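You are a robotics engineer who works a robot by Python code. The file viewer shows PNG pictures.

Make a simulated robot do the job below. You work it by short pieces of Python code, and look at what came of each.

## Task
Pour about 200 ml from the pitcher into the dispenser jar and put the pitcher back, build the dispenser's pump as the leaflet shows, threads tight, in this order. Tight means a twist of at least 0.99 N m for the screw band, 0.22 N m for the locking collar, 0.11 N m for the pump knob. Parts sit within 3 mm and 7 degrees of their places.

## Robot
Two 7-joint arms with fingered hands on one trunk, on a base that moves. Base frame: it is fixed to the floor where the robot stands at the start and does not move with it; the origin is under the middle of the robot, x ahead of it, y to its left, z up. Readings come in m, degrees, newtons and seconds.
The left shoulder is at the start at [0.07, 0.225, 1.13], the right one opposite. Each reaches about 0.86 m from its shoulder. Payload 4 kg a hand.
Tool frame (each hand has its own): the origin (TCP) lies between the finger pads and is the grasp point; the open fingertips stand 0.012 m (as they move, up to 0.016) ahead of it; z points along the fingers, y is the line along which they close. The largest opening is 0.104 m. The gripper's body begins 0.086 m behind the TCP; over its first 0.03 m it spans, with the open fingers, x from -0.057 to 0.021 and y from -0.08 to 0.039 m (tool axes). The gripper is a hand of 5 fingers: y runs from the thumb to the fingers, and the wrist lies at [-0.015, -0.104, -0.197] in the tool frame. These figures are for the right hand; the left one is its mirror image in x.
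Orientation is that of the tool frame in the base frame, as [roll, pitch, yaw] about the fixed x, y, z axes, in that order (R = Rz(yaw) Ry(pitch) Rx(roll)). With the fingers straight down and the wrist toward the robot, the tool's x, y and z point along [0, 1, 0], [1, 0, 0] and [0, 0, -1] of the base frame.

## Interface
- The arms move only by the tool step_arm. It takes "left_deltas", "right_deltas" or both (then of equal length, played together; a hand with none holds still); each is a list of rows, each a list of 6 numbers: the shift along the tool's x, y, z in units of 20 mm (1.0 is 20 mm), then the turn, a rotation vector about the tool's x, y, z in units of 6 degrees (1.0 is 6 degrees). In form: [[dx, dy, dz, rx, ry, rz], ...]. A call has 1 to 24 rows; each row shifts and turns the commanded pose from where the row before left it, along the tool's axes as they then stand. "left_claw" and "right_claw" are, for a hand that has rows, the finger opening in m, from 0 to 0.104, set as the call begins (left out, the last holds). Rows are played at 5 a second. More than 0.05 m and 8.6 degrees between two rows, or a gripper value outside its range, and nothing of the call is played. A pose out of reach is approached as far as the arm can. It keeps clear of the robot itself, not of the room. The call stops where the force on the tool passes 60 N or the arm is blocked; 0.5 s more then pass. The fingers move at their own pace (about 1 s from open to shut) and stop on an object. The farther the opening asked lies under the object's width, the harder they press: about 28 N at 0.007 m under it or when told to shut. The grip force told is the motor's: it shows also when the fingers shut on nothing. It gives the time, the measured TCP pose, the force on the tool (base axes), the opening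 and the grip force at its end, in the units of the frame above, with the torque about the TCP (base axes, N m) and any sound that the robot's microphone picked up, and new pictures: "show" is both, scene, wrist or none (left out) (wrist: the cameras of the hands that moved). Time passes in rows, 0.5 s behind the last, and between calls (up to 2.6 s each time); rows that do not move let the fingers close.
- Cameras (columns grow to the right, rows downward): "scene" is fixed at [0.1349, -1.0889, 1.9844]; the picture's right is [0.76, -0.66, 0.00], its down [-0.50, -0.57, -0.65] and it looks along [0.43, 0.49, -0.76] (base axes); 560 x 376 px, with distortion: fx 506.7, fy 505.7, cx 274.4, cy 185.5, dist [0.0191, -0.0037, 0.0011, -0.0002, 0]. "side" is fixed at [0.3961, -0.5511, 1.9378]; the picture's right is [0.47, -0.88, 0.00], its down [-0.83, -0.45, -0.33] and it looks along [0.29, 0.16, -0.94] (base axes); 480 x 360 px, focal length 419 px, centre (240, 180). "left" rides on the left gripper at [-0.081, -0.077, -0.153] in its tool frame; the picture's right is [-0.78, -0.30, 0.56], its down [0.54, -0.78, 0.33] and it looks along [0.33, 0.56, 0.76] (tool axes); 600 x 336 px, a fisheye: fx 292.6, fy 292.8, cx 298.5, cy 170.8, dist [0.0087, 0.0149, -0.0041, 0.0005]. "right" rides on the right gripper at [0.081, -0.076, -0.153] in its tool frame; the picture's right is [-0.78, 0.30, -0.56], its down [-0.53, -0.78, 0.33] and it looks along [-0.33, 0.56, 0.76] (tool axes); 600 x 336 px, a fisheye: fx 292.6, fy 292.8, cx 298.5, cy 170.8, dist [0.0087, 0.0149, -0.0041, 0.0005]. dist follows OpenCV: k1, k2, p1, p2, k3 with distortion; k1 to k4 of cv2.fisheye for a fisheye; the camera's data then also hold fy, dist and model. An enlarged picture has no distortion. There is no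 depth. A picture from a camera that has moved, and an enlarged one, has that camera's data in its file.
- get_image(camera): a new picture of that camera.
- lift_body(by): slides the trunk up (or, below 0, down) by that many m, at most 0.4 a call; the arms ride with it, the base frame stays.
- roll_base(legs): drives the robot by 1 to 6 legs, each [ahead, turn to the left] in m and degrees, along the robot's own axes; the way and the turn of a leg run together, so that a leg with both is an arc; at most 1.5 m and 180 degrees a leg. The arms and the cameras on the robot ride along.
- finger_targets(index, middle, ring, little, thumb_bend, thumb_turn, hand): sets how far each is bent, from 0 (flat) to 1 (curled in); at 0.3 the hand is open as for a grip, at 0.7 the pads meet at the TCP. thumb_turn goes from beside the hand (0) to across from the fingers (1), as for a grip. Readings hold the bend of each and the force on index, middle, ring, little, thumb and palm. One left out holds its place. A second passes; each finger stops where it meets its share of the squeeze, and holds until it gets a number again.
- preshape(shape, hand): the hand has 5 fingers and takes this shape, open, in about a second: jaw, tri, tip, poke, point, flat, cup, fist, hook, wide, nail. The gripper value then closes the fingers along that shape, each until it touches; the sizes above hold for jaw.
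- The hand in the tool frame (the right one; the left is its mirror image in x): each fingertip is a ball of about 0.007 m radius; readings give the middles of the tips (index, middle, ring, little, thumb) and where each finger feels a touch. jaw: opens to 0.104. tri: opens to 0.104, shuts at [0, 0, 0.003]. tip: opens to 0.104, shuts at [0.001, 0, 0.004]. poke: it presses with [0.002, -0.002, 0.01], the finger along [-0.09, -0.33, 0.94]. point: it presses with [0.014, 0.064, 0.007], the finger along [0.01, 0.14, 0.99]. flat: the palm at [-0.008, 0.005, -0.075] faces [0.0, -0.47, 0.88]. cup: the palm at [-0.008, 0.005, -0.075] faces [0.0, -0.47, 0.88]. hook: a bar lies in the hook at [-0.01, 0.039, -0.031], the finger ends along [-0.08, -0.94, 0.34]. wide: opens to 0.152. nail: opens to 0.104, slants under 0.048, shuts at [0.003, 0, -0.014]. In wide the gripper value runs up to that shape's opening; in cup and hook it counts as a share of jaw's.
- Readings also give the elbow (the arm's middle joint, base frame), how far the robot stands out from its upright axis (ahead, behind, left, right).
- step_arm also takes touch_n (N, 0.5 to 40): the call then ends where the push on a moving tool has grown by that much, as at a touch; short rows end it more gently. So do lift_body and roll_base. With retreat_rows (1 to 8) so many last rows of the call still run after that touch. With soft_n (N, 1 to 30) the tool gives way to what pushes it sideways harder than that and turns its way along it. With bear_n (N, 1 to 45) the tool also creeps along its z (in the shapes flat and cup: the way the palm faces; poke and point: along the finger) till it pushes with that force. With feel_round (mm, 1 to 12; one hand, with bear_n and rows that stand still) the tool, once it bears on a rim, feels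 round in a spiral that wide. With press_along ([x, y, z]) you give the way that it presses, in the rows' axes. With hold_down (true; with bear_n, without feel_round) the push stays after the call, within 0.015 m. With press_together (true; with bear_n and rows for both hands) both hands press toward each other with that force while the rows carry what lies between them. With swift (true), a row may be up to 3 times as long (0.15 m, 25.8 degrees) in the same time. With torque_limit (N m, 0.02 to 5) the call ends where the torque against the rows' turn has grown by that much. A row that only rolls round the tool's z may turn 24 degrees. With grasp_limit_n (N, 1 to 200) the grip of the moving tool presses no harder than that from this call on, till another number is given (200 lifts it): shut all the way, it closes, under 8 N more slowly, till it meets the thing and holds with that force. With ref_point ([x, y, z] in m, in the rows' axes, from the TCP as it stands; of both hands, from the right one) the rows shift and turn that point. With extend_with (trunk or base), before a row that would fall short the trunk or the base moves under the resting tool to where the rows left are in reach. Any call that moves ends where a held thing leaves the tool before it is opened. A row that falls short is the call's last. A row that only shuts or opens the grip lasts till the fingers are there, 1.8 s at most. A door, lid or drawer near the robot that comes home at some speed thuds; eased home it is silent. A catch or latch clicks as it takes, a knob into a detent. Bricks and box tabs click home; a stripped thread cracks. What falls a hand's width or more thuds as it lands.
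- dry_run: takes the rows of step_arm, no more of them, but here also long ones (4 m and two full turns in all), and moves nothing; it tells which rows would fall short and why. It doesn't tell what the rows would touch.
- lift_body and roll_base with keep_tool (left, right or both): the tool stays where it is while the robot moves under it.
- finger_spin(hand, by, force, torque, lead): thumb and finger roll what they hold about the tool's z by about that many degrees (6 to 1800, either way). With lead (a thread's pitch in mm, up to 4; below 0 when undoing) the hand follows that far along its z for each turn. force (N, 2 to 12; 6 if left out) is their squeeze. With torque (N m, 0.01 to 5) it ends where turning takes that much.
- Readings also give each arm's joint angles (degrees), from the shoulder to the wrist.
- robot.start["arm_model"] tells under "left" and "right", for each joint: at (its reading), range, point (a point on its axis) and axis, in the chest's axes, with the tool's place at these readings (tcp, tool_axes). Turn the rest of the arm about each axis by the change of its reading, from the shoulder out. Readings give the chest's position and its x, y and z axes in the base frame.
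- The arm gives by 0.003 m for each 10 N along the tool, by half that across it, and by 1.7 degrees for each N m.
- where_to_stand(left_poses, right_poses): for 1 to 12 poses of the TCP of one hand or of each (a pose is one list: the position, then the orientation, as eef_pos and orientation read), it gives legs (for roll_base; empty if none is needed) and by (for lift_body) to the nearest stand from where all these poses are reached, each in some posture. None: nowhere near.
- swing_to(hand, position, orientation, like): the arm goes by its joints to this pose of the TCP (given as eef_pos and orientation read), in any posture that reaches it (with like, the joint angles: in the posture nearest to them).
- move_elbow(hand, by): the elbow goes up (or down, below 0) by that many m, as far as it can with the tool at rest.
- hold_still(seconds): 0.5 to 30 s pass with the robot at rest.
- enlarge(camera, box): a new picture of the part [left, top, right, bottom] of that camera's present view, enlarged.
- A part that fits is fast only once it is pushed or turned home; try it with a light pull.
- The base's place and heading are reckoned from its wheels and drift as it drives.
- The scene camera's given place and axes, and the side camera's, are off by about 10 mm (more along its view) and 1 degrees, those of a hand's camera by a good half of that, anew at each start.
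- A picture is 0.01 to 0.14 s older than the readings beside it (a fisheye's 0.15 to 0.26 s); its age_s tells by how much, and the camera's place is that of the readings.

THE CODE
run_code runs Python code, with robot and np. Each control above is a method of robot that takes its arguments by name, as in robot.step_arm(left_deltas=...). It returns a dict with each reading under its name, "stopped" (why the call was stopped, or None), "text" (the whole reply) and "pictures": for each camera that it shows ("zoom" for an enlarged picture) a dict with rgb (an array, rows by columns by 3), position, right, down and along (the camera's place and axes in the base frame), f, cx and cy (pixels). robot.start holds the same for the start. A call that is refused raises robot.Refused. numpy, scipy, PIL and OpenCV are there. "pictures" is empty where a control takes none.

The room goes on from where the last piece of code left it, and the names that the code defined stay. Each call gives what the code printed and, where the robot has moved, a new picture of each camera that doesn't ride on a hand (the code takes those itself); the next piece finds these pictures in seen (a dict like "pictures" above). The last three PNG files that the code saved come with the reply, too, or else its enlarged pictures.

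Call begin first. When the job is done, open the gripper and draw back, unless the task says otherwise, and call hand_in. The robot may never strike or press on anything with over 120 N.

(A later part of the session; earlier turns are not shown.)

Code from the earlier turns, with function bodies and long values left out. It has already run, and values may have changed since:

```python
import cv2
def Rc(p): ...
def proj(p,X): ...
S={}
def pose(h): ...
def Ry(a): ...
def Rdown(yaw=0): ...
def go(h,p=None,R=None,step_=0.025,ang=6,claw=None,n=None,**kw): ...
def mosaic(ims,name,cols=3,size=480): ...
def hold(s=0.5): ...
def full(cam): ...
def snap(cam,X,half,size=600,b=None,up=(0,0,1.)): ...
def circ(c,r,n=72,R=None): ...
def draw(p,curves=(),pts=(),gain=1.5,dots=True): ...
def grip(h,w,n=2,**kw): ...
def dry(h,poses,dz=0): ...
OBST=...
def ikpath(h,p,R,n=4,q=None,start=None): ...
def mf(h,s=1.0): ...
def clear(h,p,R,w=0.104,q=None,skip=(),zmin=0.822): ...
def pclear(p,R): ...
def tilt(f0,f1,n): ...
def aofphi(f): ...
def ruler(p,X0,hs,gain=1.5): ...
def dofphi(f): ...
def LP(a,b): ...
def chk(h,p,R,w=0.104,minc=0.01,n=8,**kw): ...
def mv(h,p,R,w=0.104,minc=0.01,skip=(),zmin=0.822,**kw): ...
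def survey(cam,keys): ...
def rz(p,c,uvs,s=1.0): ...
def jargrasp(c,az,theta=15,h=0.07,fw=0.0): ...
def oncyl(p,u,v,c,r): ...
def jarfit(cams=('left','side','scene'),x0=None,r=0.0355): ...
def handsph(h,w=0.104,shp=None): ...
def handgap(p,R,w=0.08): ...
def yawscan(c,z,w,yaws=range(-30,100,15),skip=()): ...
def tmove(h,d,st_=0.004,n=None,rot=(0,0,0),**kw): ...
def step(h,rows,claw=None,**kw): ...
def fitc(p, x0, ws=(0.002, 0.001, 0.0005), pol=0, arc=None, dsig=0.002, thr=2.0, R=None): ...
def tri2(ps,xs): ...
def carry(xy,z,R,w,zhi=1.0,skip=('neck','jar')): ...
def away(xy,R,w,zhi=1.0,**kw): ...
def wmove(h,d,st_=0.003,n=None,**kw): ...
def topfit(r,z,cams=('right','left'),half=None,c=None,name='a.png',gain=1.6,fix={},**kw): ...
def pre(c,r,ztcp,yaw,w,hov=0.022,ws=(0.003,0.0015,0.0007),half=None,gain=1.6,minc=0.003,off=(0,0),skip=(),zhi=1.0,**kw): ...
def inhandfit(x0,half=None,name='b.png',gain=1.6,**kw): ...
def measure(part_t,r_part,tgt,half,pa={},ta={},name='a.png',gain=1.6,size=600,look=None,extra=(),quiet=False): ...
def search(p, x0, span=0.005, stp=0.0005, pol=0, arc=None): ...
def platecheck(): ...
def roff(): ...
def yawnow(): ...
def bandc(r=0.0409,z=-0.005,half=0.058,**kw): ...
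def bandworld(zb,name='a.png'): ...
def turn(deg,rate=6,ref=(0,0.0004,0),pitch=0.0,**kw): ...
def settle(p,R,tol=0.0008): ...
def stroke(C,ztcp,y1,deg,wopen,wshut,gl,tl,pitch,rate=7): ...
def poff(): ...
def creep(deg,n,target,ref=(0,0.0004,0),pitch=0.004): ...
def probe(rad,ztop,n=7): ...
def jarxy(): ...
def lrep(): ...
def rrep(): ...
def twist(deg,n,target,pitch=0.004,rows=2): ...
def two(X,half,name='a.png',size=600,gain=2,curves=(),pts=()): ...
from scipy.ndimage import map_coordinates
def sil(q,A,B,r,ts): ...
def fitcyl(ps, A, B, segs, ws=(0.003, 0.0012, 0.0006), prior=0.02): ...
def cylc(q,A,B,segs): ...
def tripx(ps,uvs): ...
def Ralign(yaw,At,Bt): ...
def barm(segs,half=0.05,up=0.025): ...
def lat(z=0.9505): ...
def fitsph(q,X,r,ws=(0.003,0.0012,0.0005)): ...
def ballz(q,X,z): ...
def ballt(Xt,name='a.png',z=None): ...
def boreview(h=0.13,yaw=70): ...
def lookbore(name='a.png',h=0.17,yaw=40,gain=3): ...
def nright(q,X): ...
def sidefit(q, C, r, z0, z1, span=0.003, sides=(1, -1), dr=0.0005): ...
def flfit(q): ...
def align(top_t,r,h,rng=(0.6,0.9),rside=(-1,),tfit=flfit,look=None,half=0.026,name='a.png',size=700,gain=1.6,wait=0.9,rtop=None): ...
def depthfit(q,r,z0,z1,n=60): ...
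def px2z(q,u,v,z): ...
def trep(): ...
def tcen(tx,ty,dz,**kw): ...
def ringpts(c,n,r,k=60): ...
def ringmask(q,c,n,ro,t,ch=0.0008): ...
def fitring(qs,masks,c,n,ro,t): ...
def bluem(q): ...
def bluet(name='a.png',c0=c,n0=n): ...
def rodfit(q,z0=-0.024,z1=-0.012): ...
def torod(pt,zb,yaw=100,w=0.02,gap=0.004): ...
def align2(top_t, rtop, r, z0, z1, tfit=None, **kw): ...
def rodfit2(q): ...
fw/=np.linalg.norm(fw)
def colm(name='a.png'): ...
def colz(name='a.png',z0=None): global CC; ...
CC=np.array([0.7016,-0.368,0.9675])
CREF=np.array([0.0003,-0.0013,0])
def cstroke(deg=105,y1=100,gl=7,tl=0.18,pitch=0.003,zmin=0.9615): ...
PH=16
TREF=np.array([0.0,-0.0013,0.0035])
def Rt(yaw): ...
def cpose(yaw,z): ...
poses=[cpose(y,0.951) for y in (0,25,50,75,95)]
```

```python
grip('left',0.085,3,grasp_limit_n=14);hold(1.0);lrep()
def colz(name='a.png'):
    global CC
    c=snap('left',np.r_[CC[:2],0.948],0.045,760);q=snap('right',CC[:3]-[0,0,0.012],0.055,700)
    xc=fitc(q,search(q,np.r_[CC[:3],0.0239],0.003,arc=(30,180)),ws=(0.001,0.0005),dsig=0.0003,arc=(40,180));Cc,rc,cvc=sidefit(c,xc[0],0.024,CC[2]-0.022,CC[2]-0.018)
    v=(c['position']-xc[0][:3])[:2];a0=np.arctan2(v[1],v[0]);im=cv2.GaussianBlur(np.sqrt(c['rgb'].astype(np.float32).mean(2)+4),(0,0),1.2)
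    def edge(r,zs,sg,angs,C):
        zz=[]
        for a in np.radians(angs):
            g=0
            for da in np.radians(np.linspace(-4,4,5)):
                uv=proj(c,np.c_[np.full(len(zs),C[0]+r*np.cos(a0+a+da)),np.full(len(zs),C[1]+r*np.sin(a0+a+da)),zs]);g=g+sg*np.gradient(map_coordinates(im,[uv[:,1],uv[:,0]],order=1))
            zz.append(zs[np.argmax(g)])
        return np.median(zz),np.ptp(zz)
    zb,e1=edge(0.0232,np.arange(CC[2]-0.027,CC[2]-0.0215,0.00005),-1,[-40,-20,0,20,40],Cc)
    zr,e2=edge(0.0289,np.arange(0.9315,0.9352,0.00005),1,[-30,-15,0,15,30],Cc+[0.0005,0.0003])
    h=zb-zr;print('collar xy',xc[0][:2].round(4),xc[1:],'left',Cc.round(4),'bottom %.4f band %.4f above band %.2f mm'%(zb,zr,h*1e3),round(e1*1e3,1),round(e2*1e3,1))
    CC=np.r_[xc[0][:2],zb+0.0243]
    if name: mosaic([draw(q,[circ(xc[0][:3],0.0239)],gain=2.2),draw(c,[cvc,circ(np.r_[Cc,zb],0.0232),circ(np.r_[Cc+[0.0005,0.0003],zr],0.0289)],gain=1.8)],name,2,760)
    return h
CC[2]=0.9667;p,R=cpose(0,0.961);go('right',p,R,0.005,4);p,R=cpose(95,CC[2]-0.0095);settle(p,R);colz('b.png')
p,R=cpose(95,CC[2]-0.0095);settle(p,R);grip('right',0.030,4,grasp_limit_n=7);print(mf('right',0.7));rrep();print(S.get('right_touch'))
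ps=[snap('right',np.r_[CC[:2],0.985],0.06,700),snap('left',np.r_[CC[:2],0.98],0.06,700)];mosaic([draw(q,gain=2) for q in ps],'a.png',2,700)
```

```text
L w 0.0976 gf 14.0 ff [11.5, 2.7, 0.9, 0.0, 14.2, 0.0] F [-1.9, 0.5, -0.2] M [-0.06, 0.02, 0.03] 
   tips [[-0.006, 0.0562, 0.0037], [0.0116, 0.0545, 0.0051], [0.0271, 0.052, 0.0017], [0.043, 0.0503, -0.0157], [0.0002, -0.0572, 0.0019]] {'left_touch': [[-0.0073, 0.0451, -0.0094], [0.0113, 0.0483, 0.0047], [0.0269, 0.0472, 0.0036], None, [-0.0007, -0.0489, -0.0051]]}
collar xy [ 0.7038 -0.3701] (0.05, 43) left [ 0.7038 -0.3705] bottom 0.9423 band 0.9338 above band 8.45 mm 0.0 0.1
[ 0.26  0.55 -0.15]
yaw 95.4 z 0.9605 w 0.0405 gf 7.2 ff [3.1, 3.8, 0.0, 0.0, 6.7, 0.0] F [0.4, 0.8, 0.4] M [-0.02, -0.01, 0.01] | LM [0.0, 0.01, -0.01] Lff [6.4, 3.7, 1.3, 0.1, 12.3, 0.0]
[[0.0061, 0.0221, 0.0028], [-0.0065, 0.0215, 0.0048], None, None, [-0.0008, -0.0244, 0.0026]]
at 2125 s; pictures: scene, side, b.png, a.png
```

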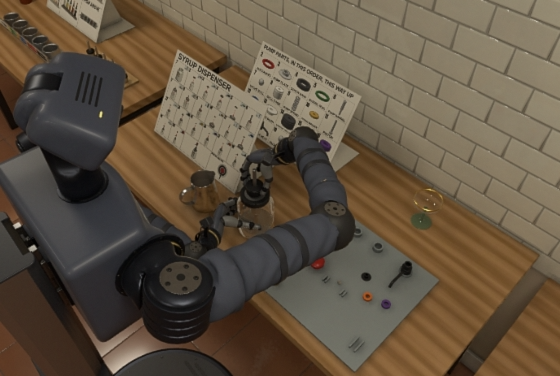

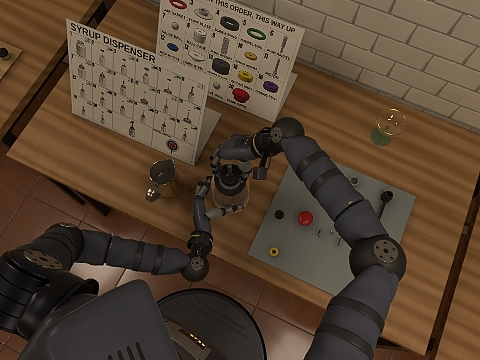

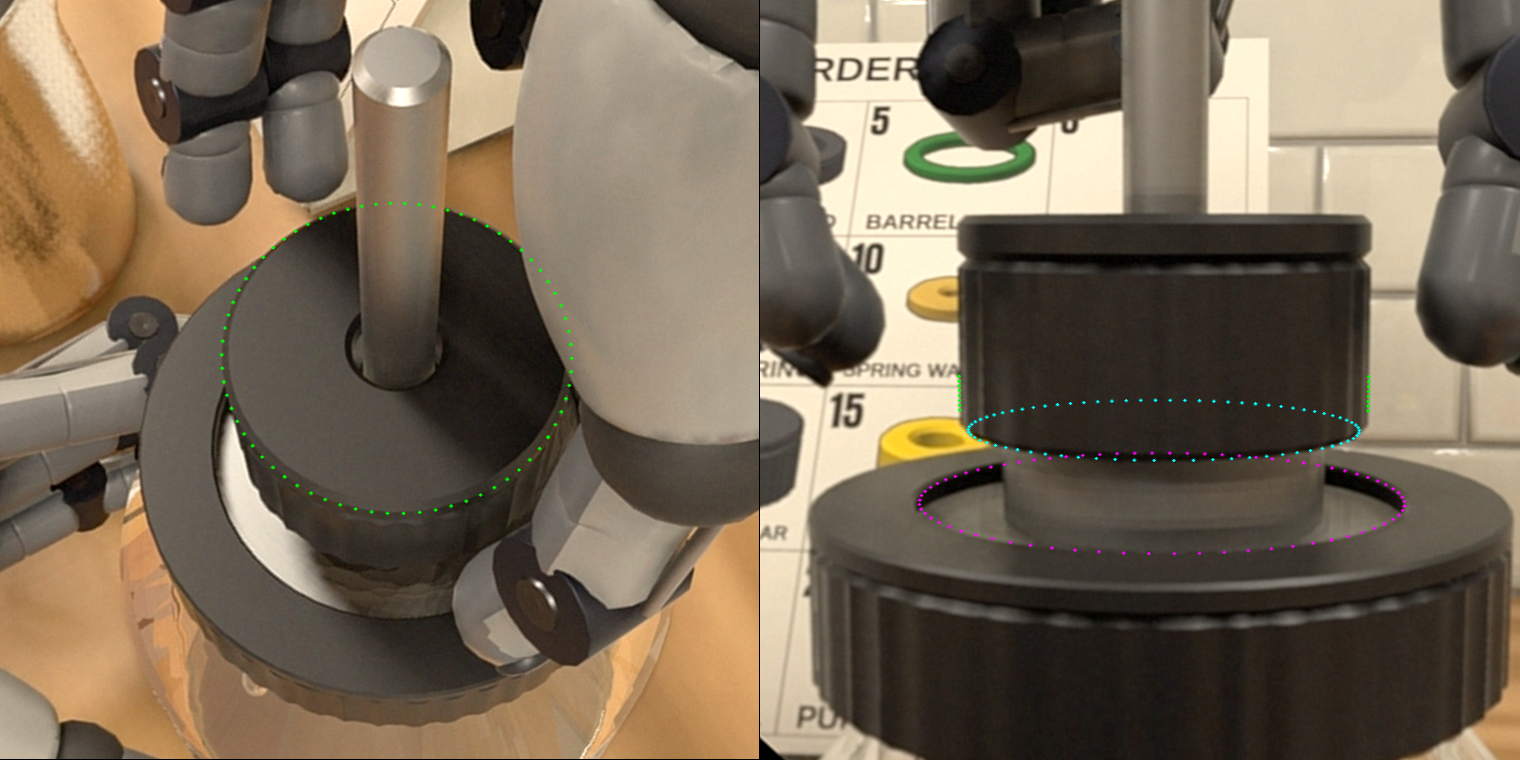

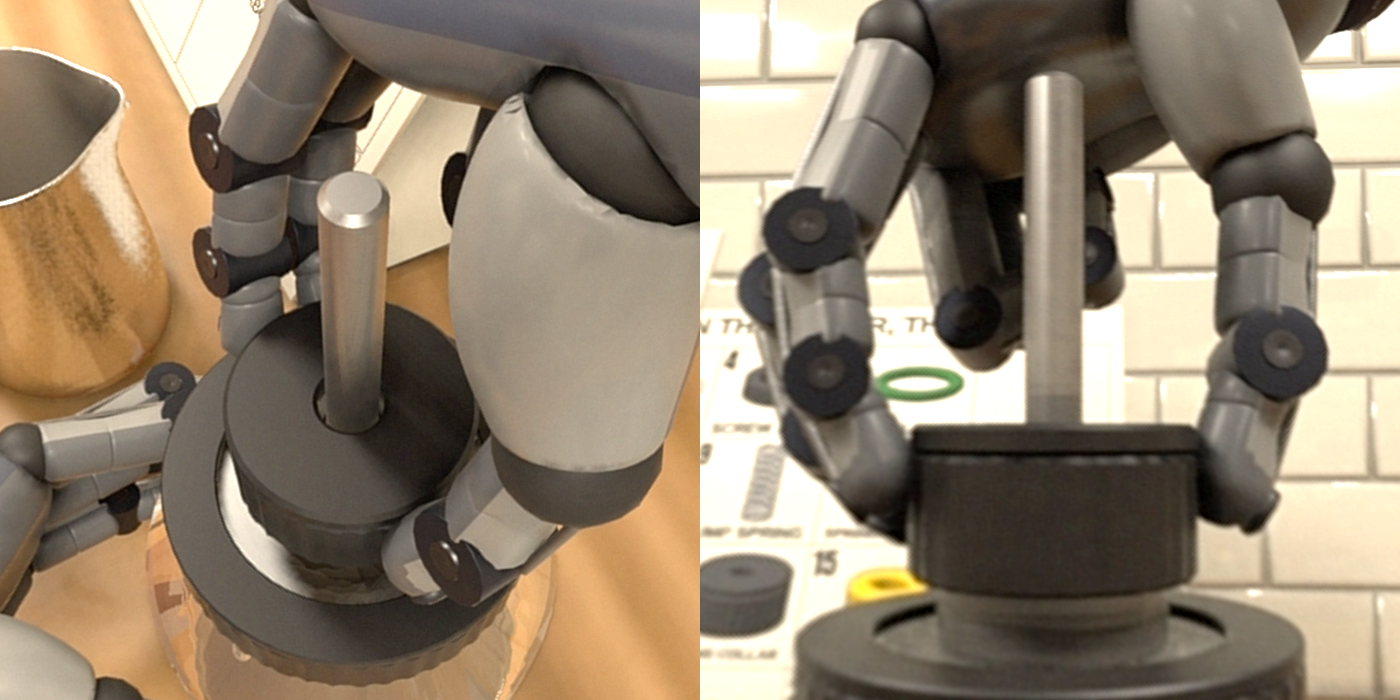

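```python
DN=np.array([-np.sin(np.radians(PH)),0,np.cos(np.radians(PH))])
def vturn(deg,rate=6,pitch=0.003,**kw):
    n=int(np.ceil(abs(deg)/rate));y0=yawnow()
    r=step('right',[list(map(float,np.r_[DN*pitch*deg/360/n/0.02,DN*deg/n/6]))]*n,ref_point=list(map(float,TREF)),**kw)
    print('turned %.1f'%(y0-yawnow()),S['right_eef_pos'],'F',S['right_wrist_force'],'M',S['right_moment'],'LM',S['left_moment'],'w',S['right_gripper_width'],'ff',S['right_finger forces']);return r
def back(y1=95,name='a.png'):
    grip('right',0.064,2);p,R=cpose(y1,CC[2]-0.0095);n=int(np.ceil(abs(y1-yawnow())/8))
    if n>1: step('right',[list(map(float,np.r_[0,0,0,-DN*(y1-yawnow())/n/6]))]*n,ref_point=list(map(float,TREF)))
    settle(p,R);h=colz(name);p,R=cpose(y1,CC[2]-0.0095)
    if np.linalg.norm(p-pose('right')[0])>0.001: settle(p,R)
    return h
def cgrip(gl=7):
    grip('right',0.030,4,grasp_limit_n=gl);f=mf('right',0.5);print('gripped',S['right_gripper_width'],f,S['right_finger forces']);assert np.linalg.norm(f)<4 and sum(S['right_finger forces'])>5
for i in range(3):
    if i: cgrip()
    r=vturn(96,torque_limit=0.16)
    if r['stopped'] or np.linalg.norm(S['right_wrist_force'])>6 or sum(S['right_finger forces'])<5: break
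    CC[2]-=0.0008;h=back()
lrep()
```

```text
turned 96.4 [0.7045, -0.3721, 0.9608] F [0.4, -0.6, 0.5] M [0.02, 0.01, 0.06] LM [0.0, 0.01, -0.04] w 0.0408 ff [3.6, 4.0, 0.1, 0.0, 6.8, 0.0]
collar xy [ 0.7039 -0.3727] (0.12, 39) left [ 0.7037 -0.3709] bottom 0.9416 band 0.9341 above band 7.55 mm 0.1 0.2
gripped 0.0403 [-0.29  2.52  0.11] [3.9, 4.4, 0.1, 0.0, 6.1, 0.1]
turned 96.2 [0.7064, -0.3736, 0.9591] F [0.1, 3.6, 1.0] M [-0.02, 0.02, 0.03] LM [0.05, -0.04, -0.07] w 0.0399 ff [4.2, 3.0, 0.0, 0.0, 6.0, 0.1]
collar xy [ 0.7055 -0.3712] (0.11, 42) left [ 0.7055 -0.3714] bottom 0.9402 band 0.9335 above band 6.70 mm 0.1 0.4
gripped 0.0398 [-0.71  0.84 -0.3 ] [3.4, 4.0, 0.0, 0.1, 6.5, 0.0]
turned 96.0 [0.7075, -0.3711, 0.958] F [2.6, 0.6, 0.8] M [-0.02, -0.06, 0.03] LM [0.05, -0.08, -0.07] w 0.0408 ff [3.5, 4.7, 0.0, 0.0, 5.7, 0.1]
collar xy [ 0.7046 -0.3707] (0.09, 52) left [ 0.7047 -0.3715] bottom 0.9395 band 0.9335 above band 5.95 mm 0.1 0.3
L w 0.097 gf 13.8 ff [5.8, 4.2, 0.7, 0.0, 10.4, 0.1] F [0.5, 0.2, 1.5] M [0.02, -0.04, -0.03] 
   tips [[-0.006, 0.0563, 0.0042], [0.0108, 0.0542, 0.0048], [0.0284, 0.0522, 0.0013], [0.043, 0.0503, -0.0157], [-0.0003, -0.0558, 0.0032]] {'left_touch': [[-0.0061, 0.0495, -0.0005], [0.0113, 0.0486, 0.0059], [0.027, 0.0472, 0.0047], None, [-0.0002, -0.0499, 0.0024]]}
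at 2171 s; pictures: scene, side, a.png
```

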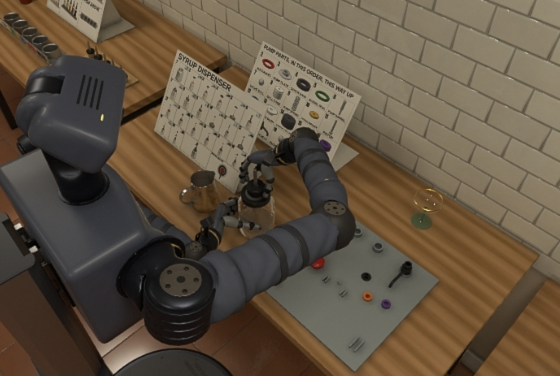

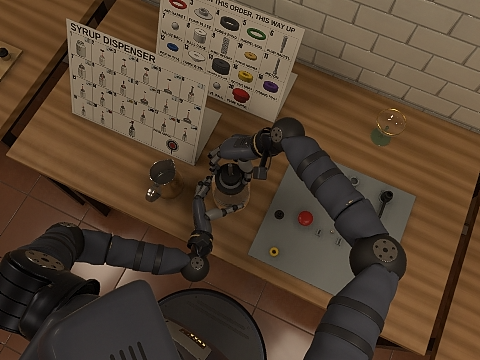

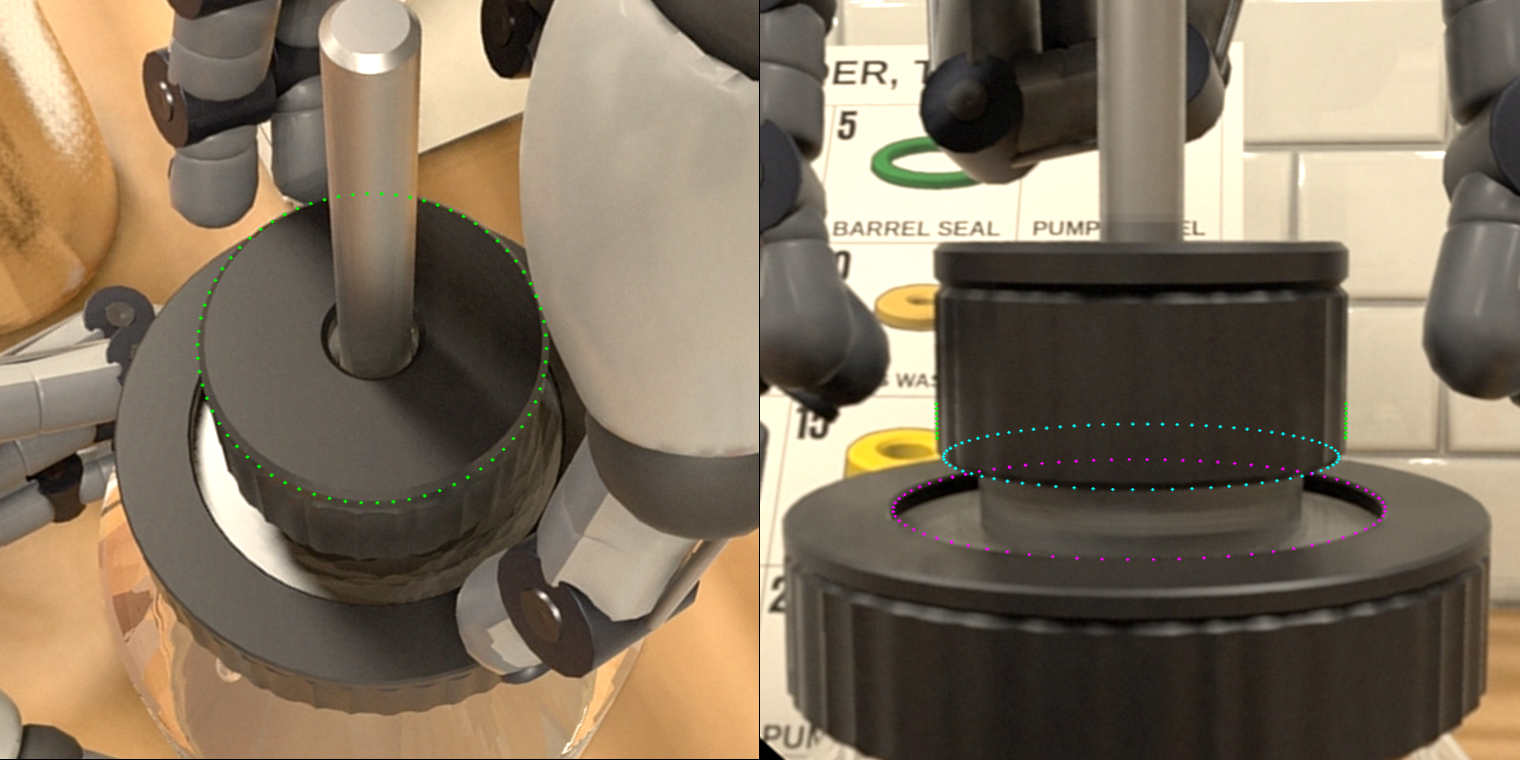

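```python
for i in range(6):
    cgrip();r=vturn(96,rate=5 if h<0.0036 else 6,torque_limit=0.13)
    if r['stopped'] or np.linalg.norm(S['right_wrist_force'])>6 or sum(S['right_finger forces'])<5 or S['right_moment'][2]>0.14: break
    CC[2]-=0.0008;h=back()
    if h<0.0008: break
rrep();lrep()
```

```text
gripped 0.0427 [ 0.06 -1.6  -0.12] [2.2, 2.9, 0.0, 0.1, 7.3, 0.0]
turned 96.1 [0.7064, -0.3709, 0.9579] F [-0.3, 2.9, 0.4] M [0.02, -0.05, 0.01] LM [0.0, -0.04, -0.08] w 0.0426 ff [2.4, 2.9, 0.0, 0.0, 5.7, 0.0]
collar xy [ 0.706  -0.3721] (0.07, 43) left [ 0.706 -0.372] bottom 0.9384 band 0.9333 above band 5.15 mm 0.1 0.3
gripped 0.0419 [-1.1   0.72  0.08] [3.7, 3.3, 0.0, 0.0, 5.9, 0.1]
turned 95.9 [0.7081, -0.3724, 0.9576] F [-0.2, 2.8, 0.3] M [0.04, 0.02, 0.03] LM [0.01, -0.01, -0.04] w 0.0399 ff [3.9, 3.0, 0.0, 0.0, 6.3, 0.0]
collar xy [ 0.7058 -0.3721] (0.13, 38) left [ 0.7059 -0.3725] bottom 0.9378 band 0.9335 above band 4.35 mm 0.1 0.3
gripped 0.0401 [ 0.21  1.66 -0.22] [3.4, 3.8, 0.1, 0.0, 6.1, 0.0]
turned 95.9 [0.7068, -0.3728, 0.9568] F [1.3, 2.1, -0.7] M [-0.02, 0.03, 0.0] LM [0.0, 0.05, -0.14] w 0.0391 ff [4.7, 3.7, 0.0, 0.0, 6.0, 0.0]
collar xy [ 0.7074 -0.3706] (0.07, 34) left [ 0.7077 -0.3724] bottom 0.9367 band 0.9332 above band 3.55 mm 0.1 0.5
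gripped 0.0403 [-0.11 -0.26 -0.22] [3.5, 3.3, 0.1, 0.0, 6.7, 0.1]
turned 95.9 [0.7097, -0.372, 0.9549] F [0.4, -2.9, 0.1] M [-0.02, 0.0, 0.02] LM [-0.04, 0.02, 0.01] w 0.0398 ff [3.0, 4.4, 0.0, 0.0, 6.6, 0.0]
collar xy [ 0.7068 -0.372 ] (0.14, 37) left [ 0.7068 -0.3724] bottom 0.9370 band 0.9342 above band 2.80 mm 0.1 0.2
gripped 0.0401 [ 0.3   1.54 -0.39] [3.2, 4.6, 0.0, 0.0, 6.3, 0.1]
STOP: stopped in row 17 (right hand): the torque grew by the amount asked
turned 78.4 [0.7097, -0.3722, 0.9545] F [0.5, 1.1, -0.1] M [-0.02, -0.02, 0.08] LM [0.0, -0.02, -0.06] w 0.0412 ff [3.4, 4.8, 0.1, 0.0, 6.2, 0.0]
yaw 16.4 z 0.9545 w 0.0412 gf 7.2 ff [3.4, 4.8, 0.1, 0.0, 6.2, 0.0] F [0.5, 1.1, -0.1] M [-0.02, -0.02, 0.08] | LM [0.0, -0.02, -0.06] Lff [8.2, 2.0, 0.1, 0.0, 11.3, 0.0]
L w 0.0952 gf 14.5 ff [8.2, 2.0, 0.1, 0.0, 11.3, 0.0] F [-0.6, -1.2, 0.7] M [0.0, -0.02, -0.06] 
   tips [[-0.0067, 0.0531, 0.0043], [0.012, 0.0519, 0.0052], [0.027, 0.0499, -0.0002], [0.0436, 0.0501, -0.0145], [0.0001, -0.056, 0.0028]] {'left_touch': [[-0.0067, 0.0419, -0.0097], [0.0111, 0.0477, 0.0064], None, None, [-0.0005, -0.0513, 0.0041]]}
at 2238 s; pictures: scene, side, a.png
```

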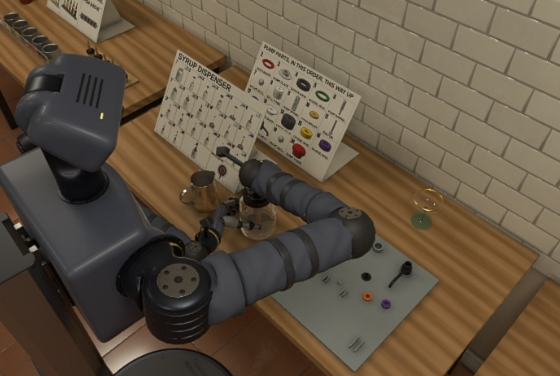

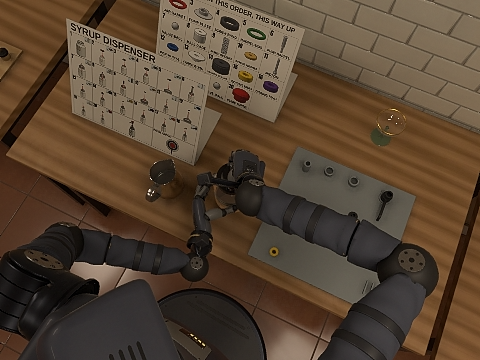

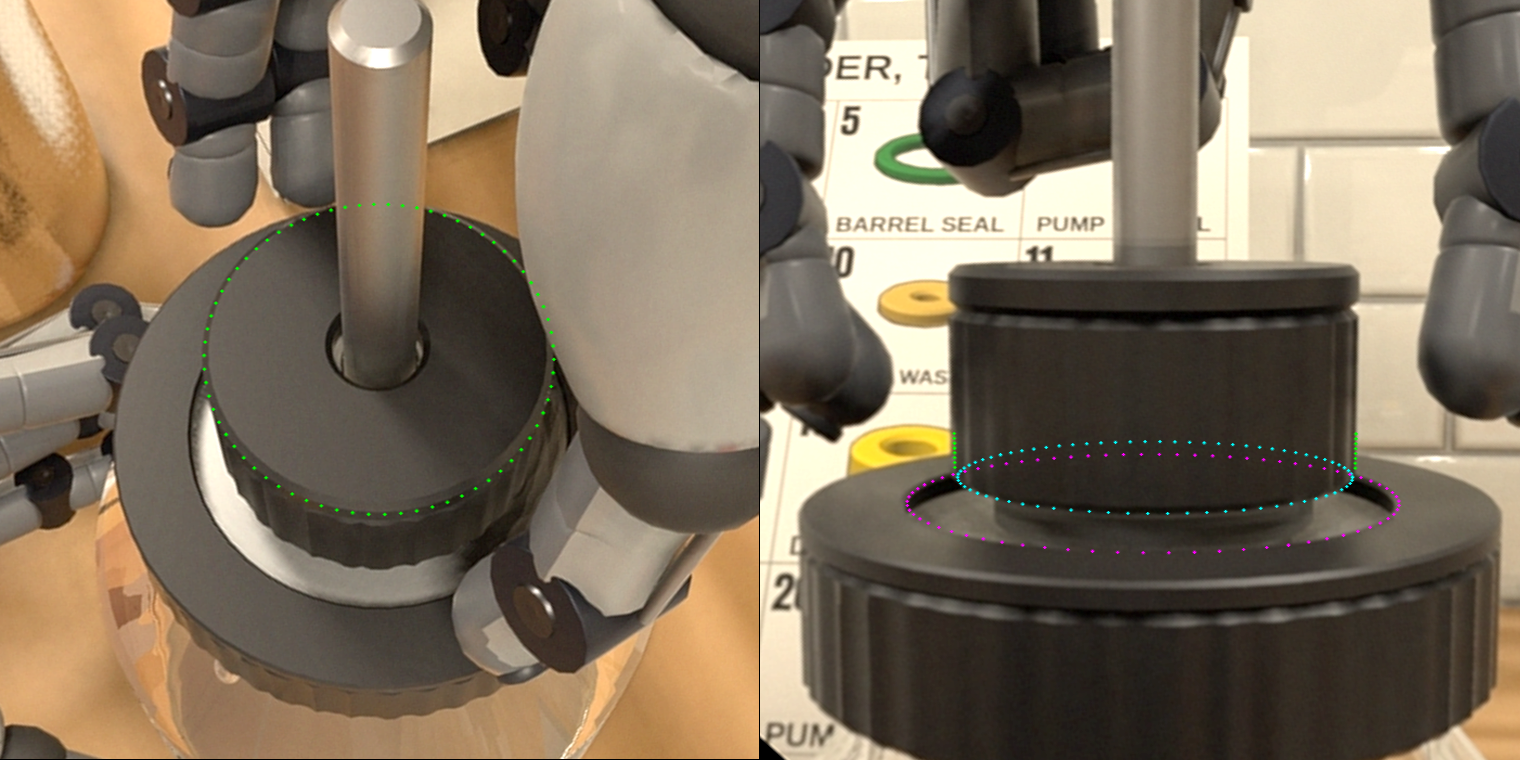

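```python
CC[2]-=0.0006;grip('right',0.064,2);grip('left',0.124,3);h=back(75,'b.png')
JC=np.r_[CC[:2]+[0.0005,0.0005],0.9256];p,Rl=full('left')['tool'];e=Rl.T@(np.r_[JC[:2],p[2]]-p);print('jar in left tool',e,p)
wmove('left',fw*(e[2]-0.011)+Rl[:,1]*(e[1]+0.0015),0.002);hold(0.5)
grip('left',0.085,4,grasp_limit_n=6);grip('left',0.085,3,grasp_limit_n=20);hold(1.0);lrep()
h=colz('a.png');p,R=cpose(75,CC[2]-0.0095);settle(p,R);cgrip(8);grip('right',0.030,3,grasp_limit_n=16);print(mf('right',0.7));rrep();print(S.get('right_touch'))
```

```text
collar xy [ 0.708  -0.3737] (0.13, 26) left [ 0.7081 -0.3746] bottom 0.9362 band 0.9338 above band 2.35 mm 0.2 2.2
jar in left tool [-0.0049 -0.0011  0.0187] [ 0.6907 -0.3656  0.8547]
L w 0.0943 gf 19.9 ff [11.5, 5.6, 2.4, 0.1, 19.5, 0.0] F [-2.7, 0.3, 0.3] M [0.06, -0.02, -0.14] 
   tips [[-0.0053, 0.0546, 0.0038], [0.0117, 0.0538, 0.0032], [0.0279, 0.0518, 0.0001], [0.0415, 0.0484, -0.015], [0.0009, -0.056, 0.0018]] {'left_touch': [[-0.0062, 0.0483, -0.0006], [0.0115, 0.0493, 0.0041], [0.0276, 0.0472, 0.0027], None, [-0.0003, -0.0522, 0.0047]]}
collar xy [ 0.7086 -0.3737] (0.19, 23) left [ 0.7087 -0.3743] bottom 0.9360 band 0.9338 above band 2.25 mm 0.2 0.4
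gripped 0.0412 [0.32 0.11 0.37] [3.8, 3.8, 0.0, 0.0, 7.5, 0.0]
[0.41 0.17 0.9 ]
yaw 74.9 z 0.9555 w 0.0385 gf 16.8 ff [7.5, 7.8, 0.0, 0.0, 15.5, 0.1] F [1.2, -0.1, -0.1] M [-0.01, -0.02, 0.0] | LM [0.13, 0.0, -0.02] Lff [10.7, 5.7, 2.6, 0.0, 19.4, 0.0]
[[0.0073, 0.0224, 0.0038], [-0.0069, 0.0226, 0.0039], None, None, [0.0009, -0.0232, 0.003]]
at 2260 s; pictures: scene, side, b.png, a.png
```

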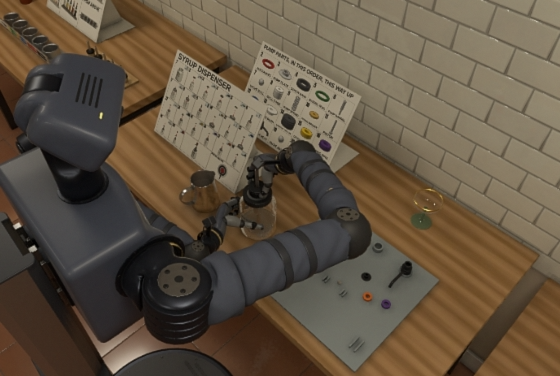

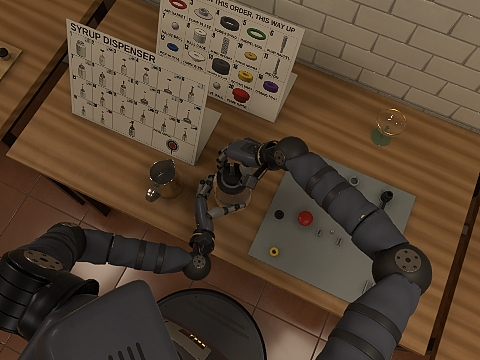

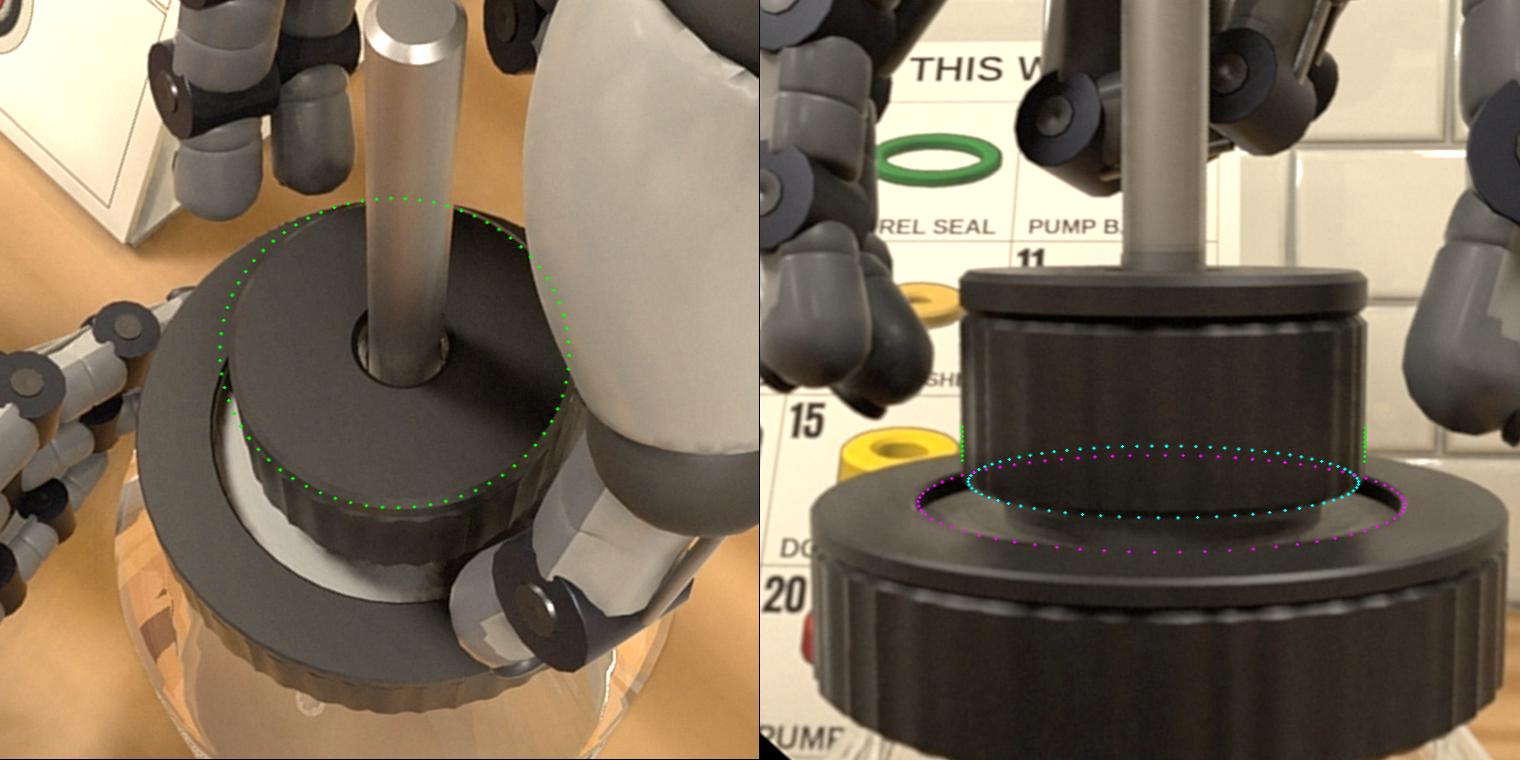

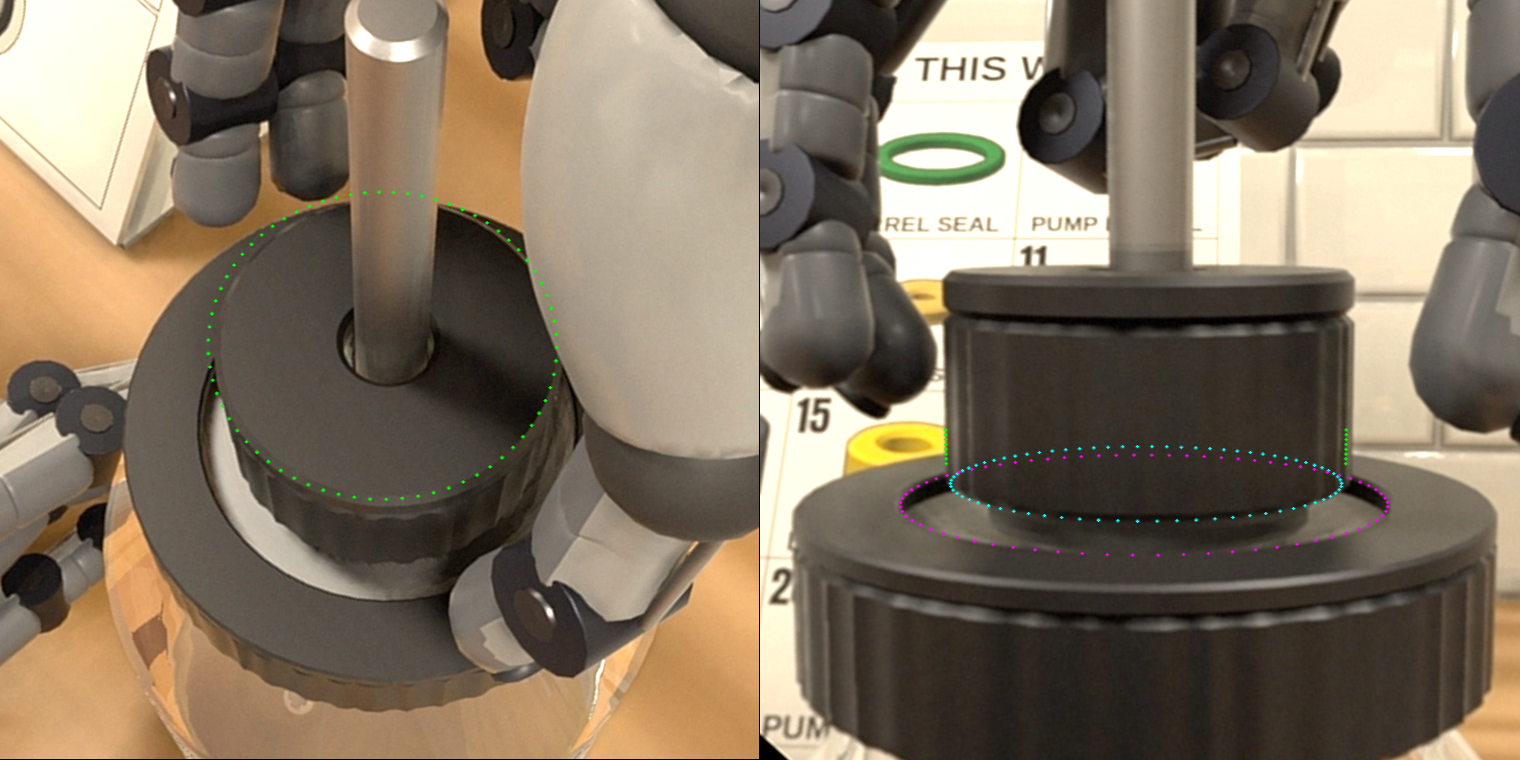

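```python
def mz(n=3):
    m=[[S['right_moment'][2],S['left_moment'][2]]]
    for k in range(n-1): hold(0.5);m.append([S['right_moment'][2],S['left_moment'][2]])
    return np.mean(m,0)
m0=mz(4);print('zero',m0);m=m0;log=[]
for i in range(14):
    deg=4 if m[0]<0.18 else 2.5
    r=step('right',[list(map(float,np.r_[DN*0.003*deg/360/0.02,DN*deg/6]))],ref_point=list(map(float,TREF)));m=mz(3)
    print('yaw %.1f Mz %.3f L %.3f'%(yawnow(),*m),S['right_mean force'],S['right_gripper_width'],S['right_finger forces'],[l for l in r['text'].split('\n') if 'hear' in l])
    if m[0]>=0.295 or r['stopped'] or sum(S['right_finger forces'])<15: break
```

```text
zero [ 0.0175 -0.0225]
yaw 71.4 Mz 0.140 L -0.057 [0.43, -0.59, -0.49] 0.0392 [8.6, 7.6, 0.0, 0.0, 16.5, 0.1] []
yaw 67.4 Mz 0.183 L -0.067 [1.07, -0.78, -0.11] 0.0389 [8.1, 7.8, 0.0, 0.0, 16.3, 0.1] []
yaw 64.9 Mz 0.190 L -0.067 [0.86, -0.89, -0.09] 0.0388 [7.8, 8.2, 0.1, 0.1, 16.4, 0.1] []
yaw 62.4 Mz 0.220 L -0.113 [-1.56, -0.78, 0.04] 0.0388 [7.7, 7.1, 0.1, 0.0, 16.8, 0.0] []
yaw 60.2 Mz 0.257 L -0.173 [-0.61, 0.12, -0.06] 0.0388 [7.9, 7.3, 0.0, 0.1, 16.3, 0.0] []
yaw 57.8 Mz 0.260 L -0.210 [0.73, 0.11, -0.16] 0.0388 [8.0, 7.8, 0.0, 0.0, 16.5, 0.1] []
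yaw 55.3 Mz 0.293 L -0.197 [0.69, -0.95, -0.16] 0.0393 [8.8, 7.8, 0.1, 0.0, 17.2, 0.0] []
yaw 52.8 Mz 0.350 L -0.237 [0.43, -0.29, 0.04] 0.0394 [9.0, 7.7, 0.0, 0.0, 17.0, 0.1] []
at 2274 s; pictures: scene, side
```

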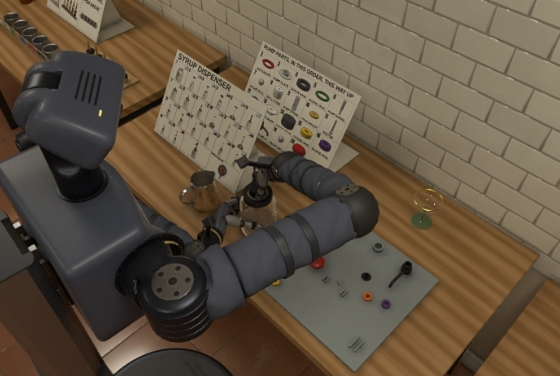

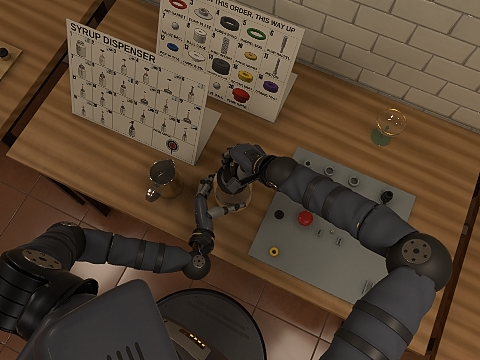

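```python
print(mz(6))
for i in range(3):
    step('right',[list(map(float,np.r_[0,0,0,-DN*1.2/6]))],ref_point=list(map(float,TREF)));print(S['right_moment'])
    if S['right_moment'][2]<0.14: break
grip('right',0.066,3);wmove('right',[0,0,0.10],0.008,touch_n=2);p,R=pose('right');go('right',np.r_[CC[:2],1.06],Rdown(75),0.008,5)
grip('left',0.085,2,grasp_limit_n=8);grip('left',0.128,3);hold(0.8)
h=colz('b.png');print(CC)
c=snap('left',np.r_[CC[:2],0.87],0.075,700);q=snap('right',np.r_[CC[:2],0.87],0.075,700);mosaic([draw(q,gain=2),draw(c,gain=1.8)],'a.png',2,700)
```

```text
[ 0.3117 -0.25  ]
[0.02, -0.03, 0.28]
[0.03, -0.04, 0.2]
[0.09, -0.03, 0.17]
collar xy [ 0.7107 -0.3743] (0.03, 56) left [ 0.7106 -0.3733] bottom 0.9365 band 0.9345 above band 2.00 mm 0.2 0.2
[ 0.7107 -0.3743  0.9608]
at 2291 s; pictures: scene, side, b.png, a.png
```

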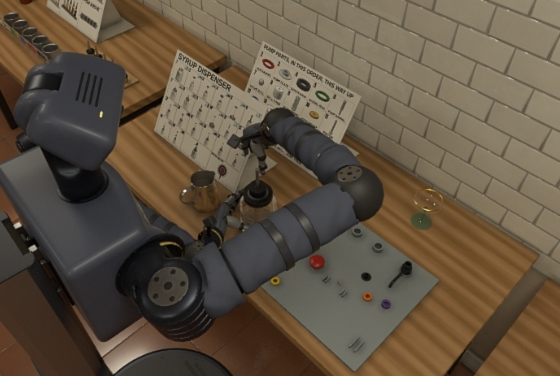

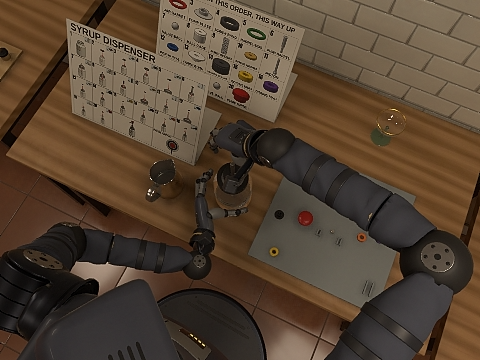

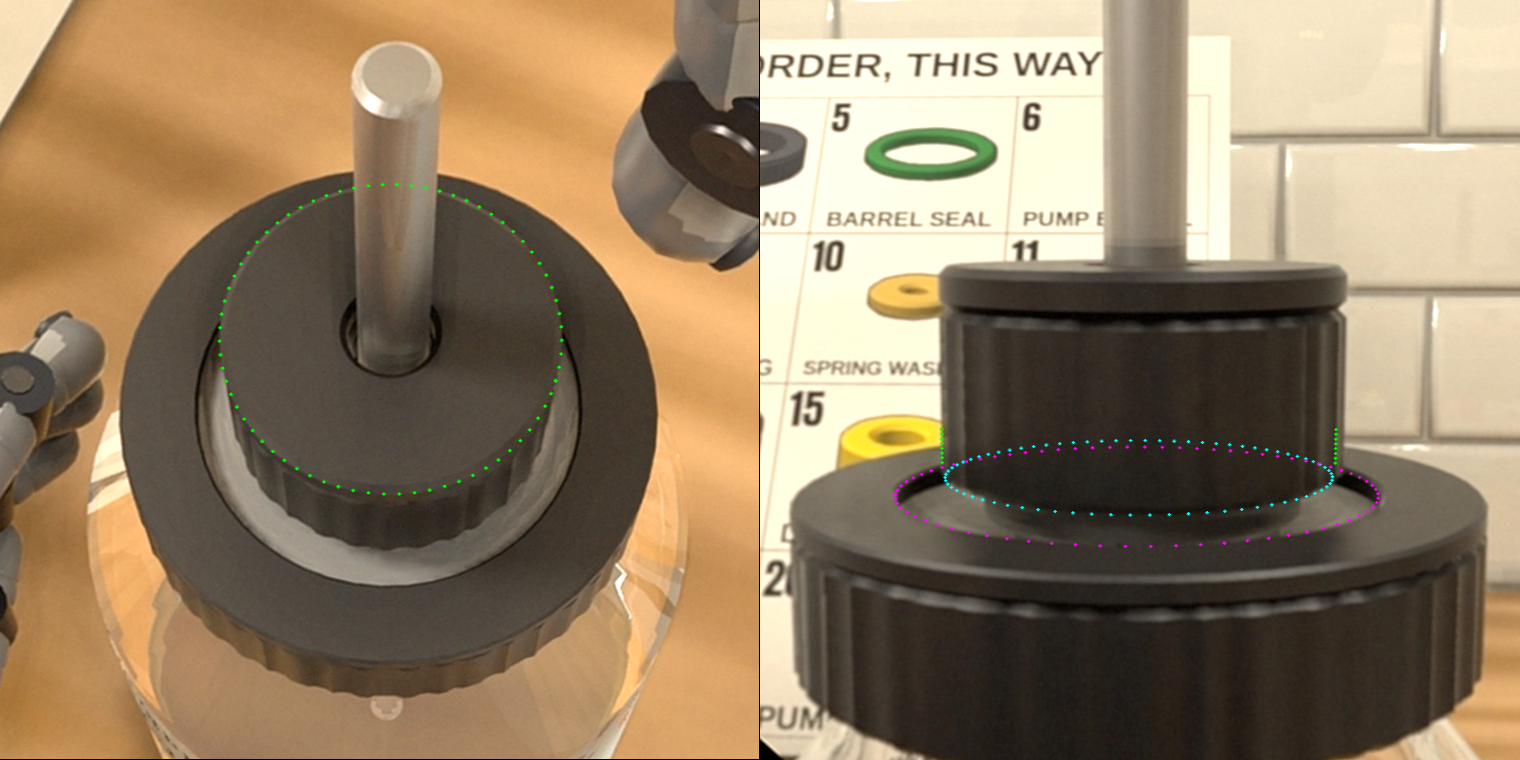

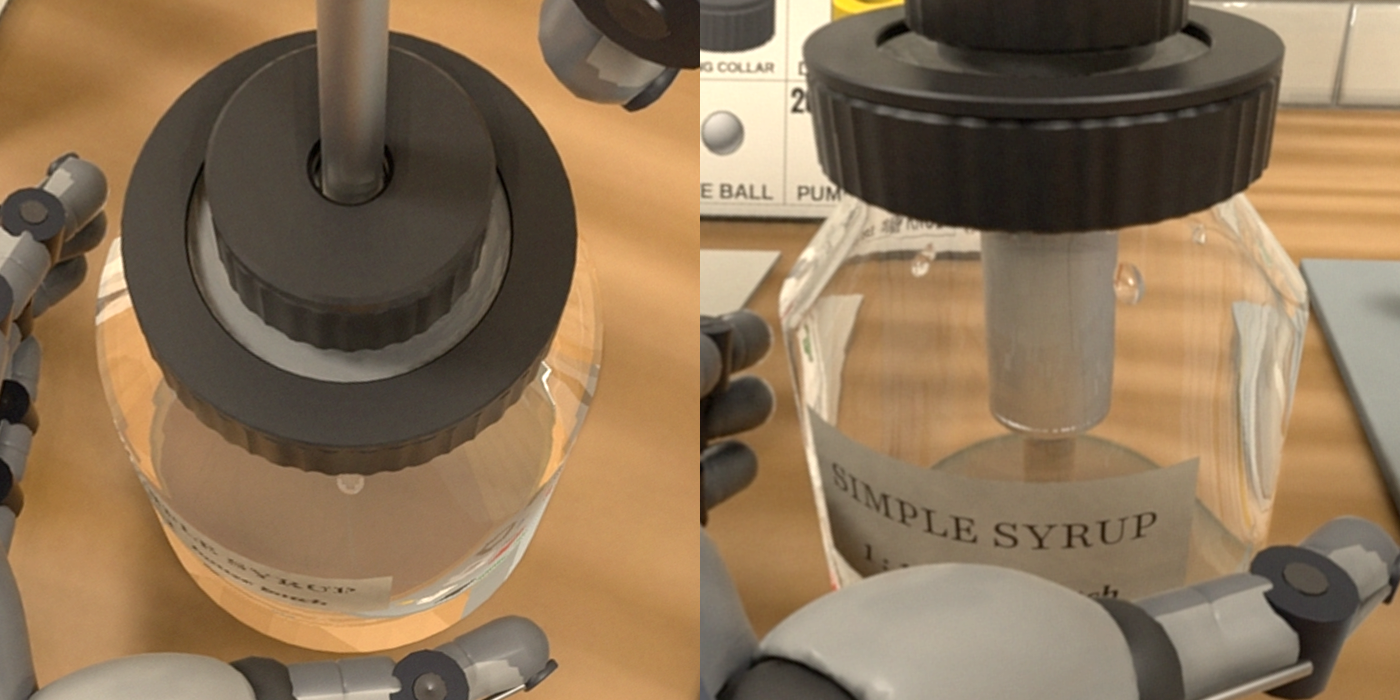

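```python
JC=np.r_[CC[:2]+[0.0005,0.0004],0.9256]
def cylaz(q,u,v,r=0.0495,C=None):
    C=JC if C is None else C;d=Rc(q)@[(u-q['cx'])/q['f'],(v-q['cy'])/q['f'],1];o=q['position']-np.r_[C[:2],0];a=d[:2]@d[:2];b=o[:2]@d[:2];cc=o[:2]@o[:2]-r*r;t=(-b-np.sqrt(max(b*b-a*cc,0)))/a;X=o+t*d;return round(float(np.degrees(np.arctan2(X[1],X[0]))%360),1),round(float(X[2]),4)
print('label corners',cylaz(c,106,404),cylaz(c,499,457),'text',cylaz(c,133,475),cylaz(c,458,525),'right cam corner',cylaz(q,392,577))
OBST['jar']=(JC[0],JC[1],0.052,0.9);OBST['neck']=(JC[0],JC[1],0.042,0.961);OBST['rod']=(CC[0],CC[1],0.006,1.03);MO=np.r_[CC[:2],0.9533]
wmove('left',[0,0,0.045],0.008,touch_n=3);hold(1.0)
RT=np.r_[CC[:2],1.0272];q=snap('right',RT,0.02,600);c=snap('left',np.r_[MO[:2],0.99],0.055,600)
x=fitc(q,search(q,np.r_[RT,0.0046],0.003,arc=(60,180)),ws=(0.001,0.0005),arc=(60,180),dsig=0.0003);C1,r1,cv1=sidefit(c,x[0],0.0049,1.01,1.024);print(x,C1,r1)
mosaic([draw(q,[circ(x[0][:3],0.0046)],gain=1.6),draw(c,[cv1,circ(np.r_[C1,1.0272],0.004)],gain=1.6)],'a.png',2,600);RT[:2]=(x[0][:2]+C1)/2
```

```text
label corners (116.2, 0.8675) (218.1, 0.8746) text (127.4, 0.8561) (209.6, 0.8621) right cam corner (217.1, 0.8638)
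(array([ 0.7107, -0.3749,  1.0272,  0.0046]), 0.09, 47) [ 0.7106 -0.3742] 0.0049499999999999995
at 2294 s; pictures: scene, side, a.png
```

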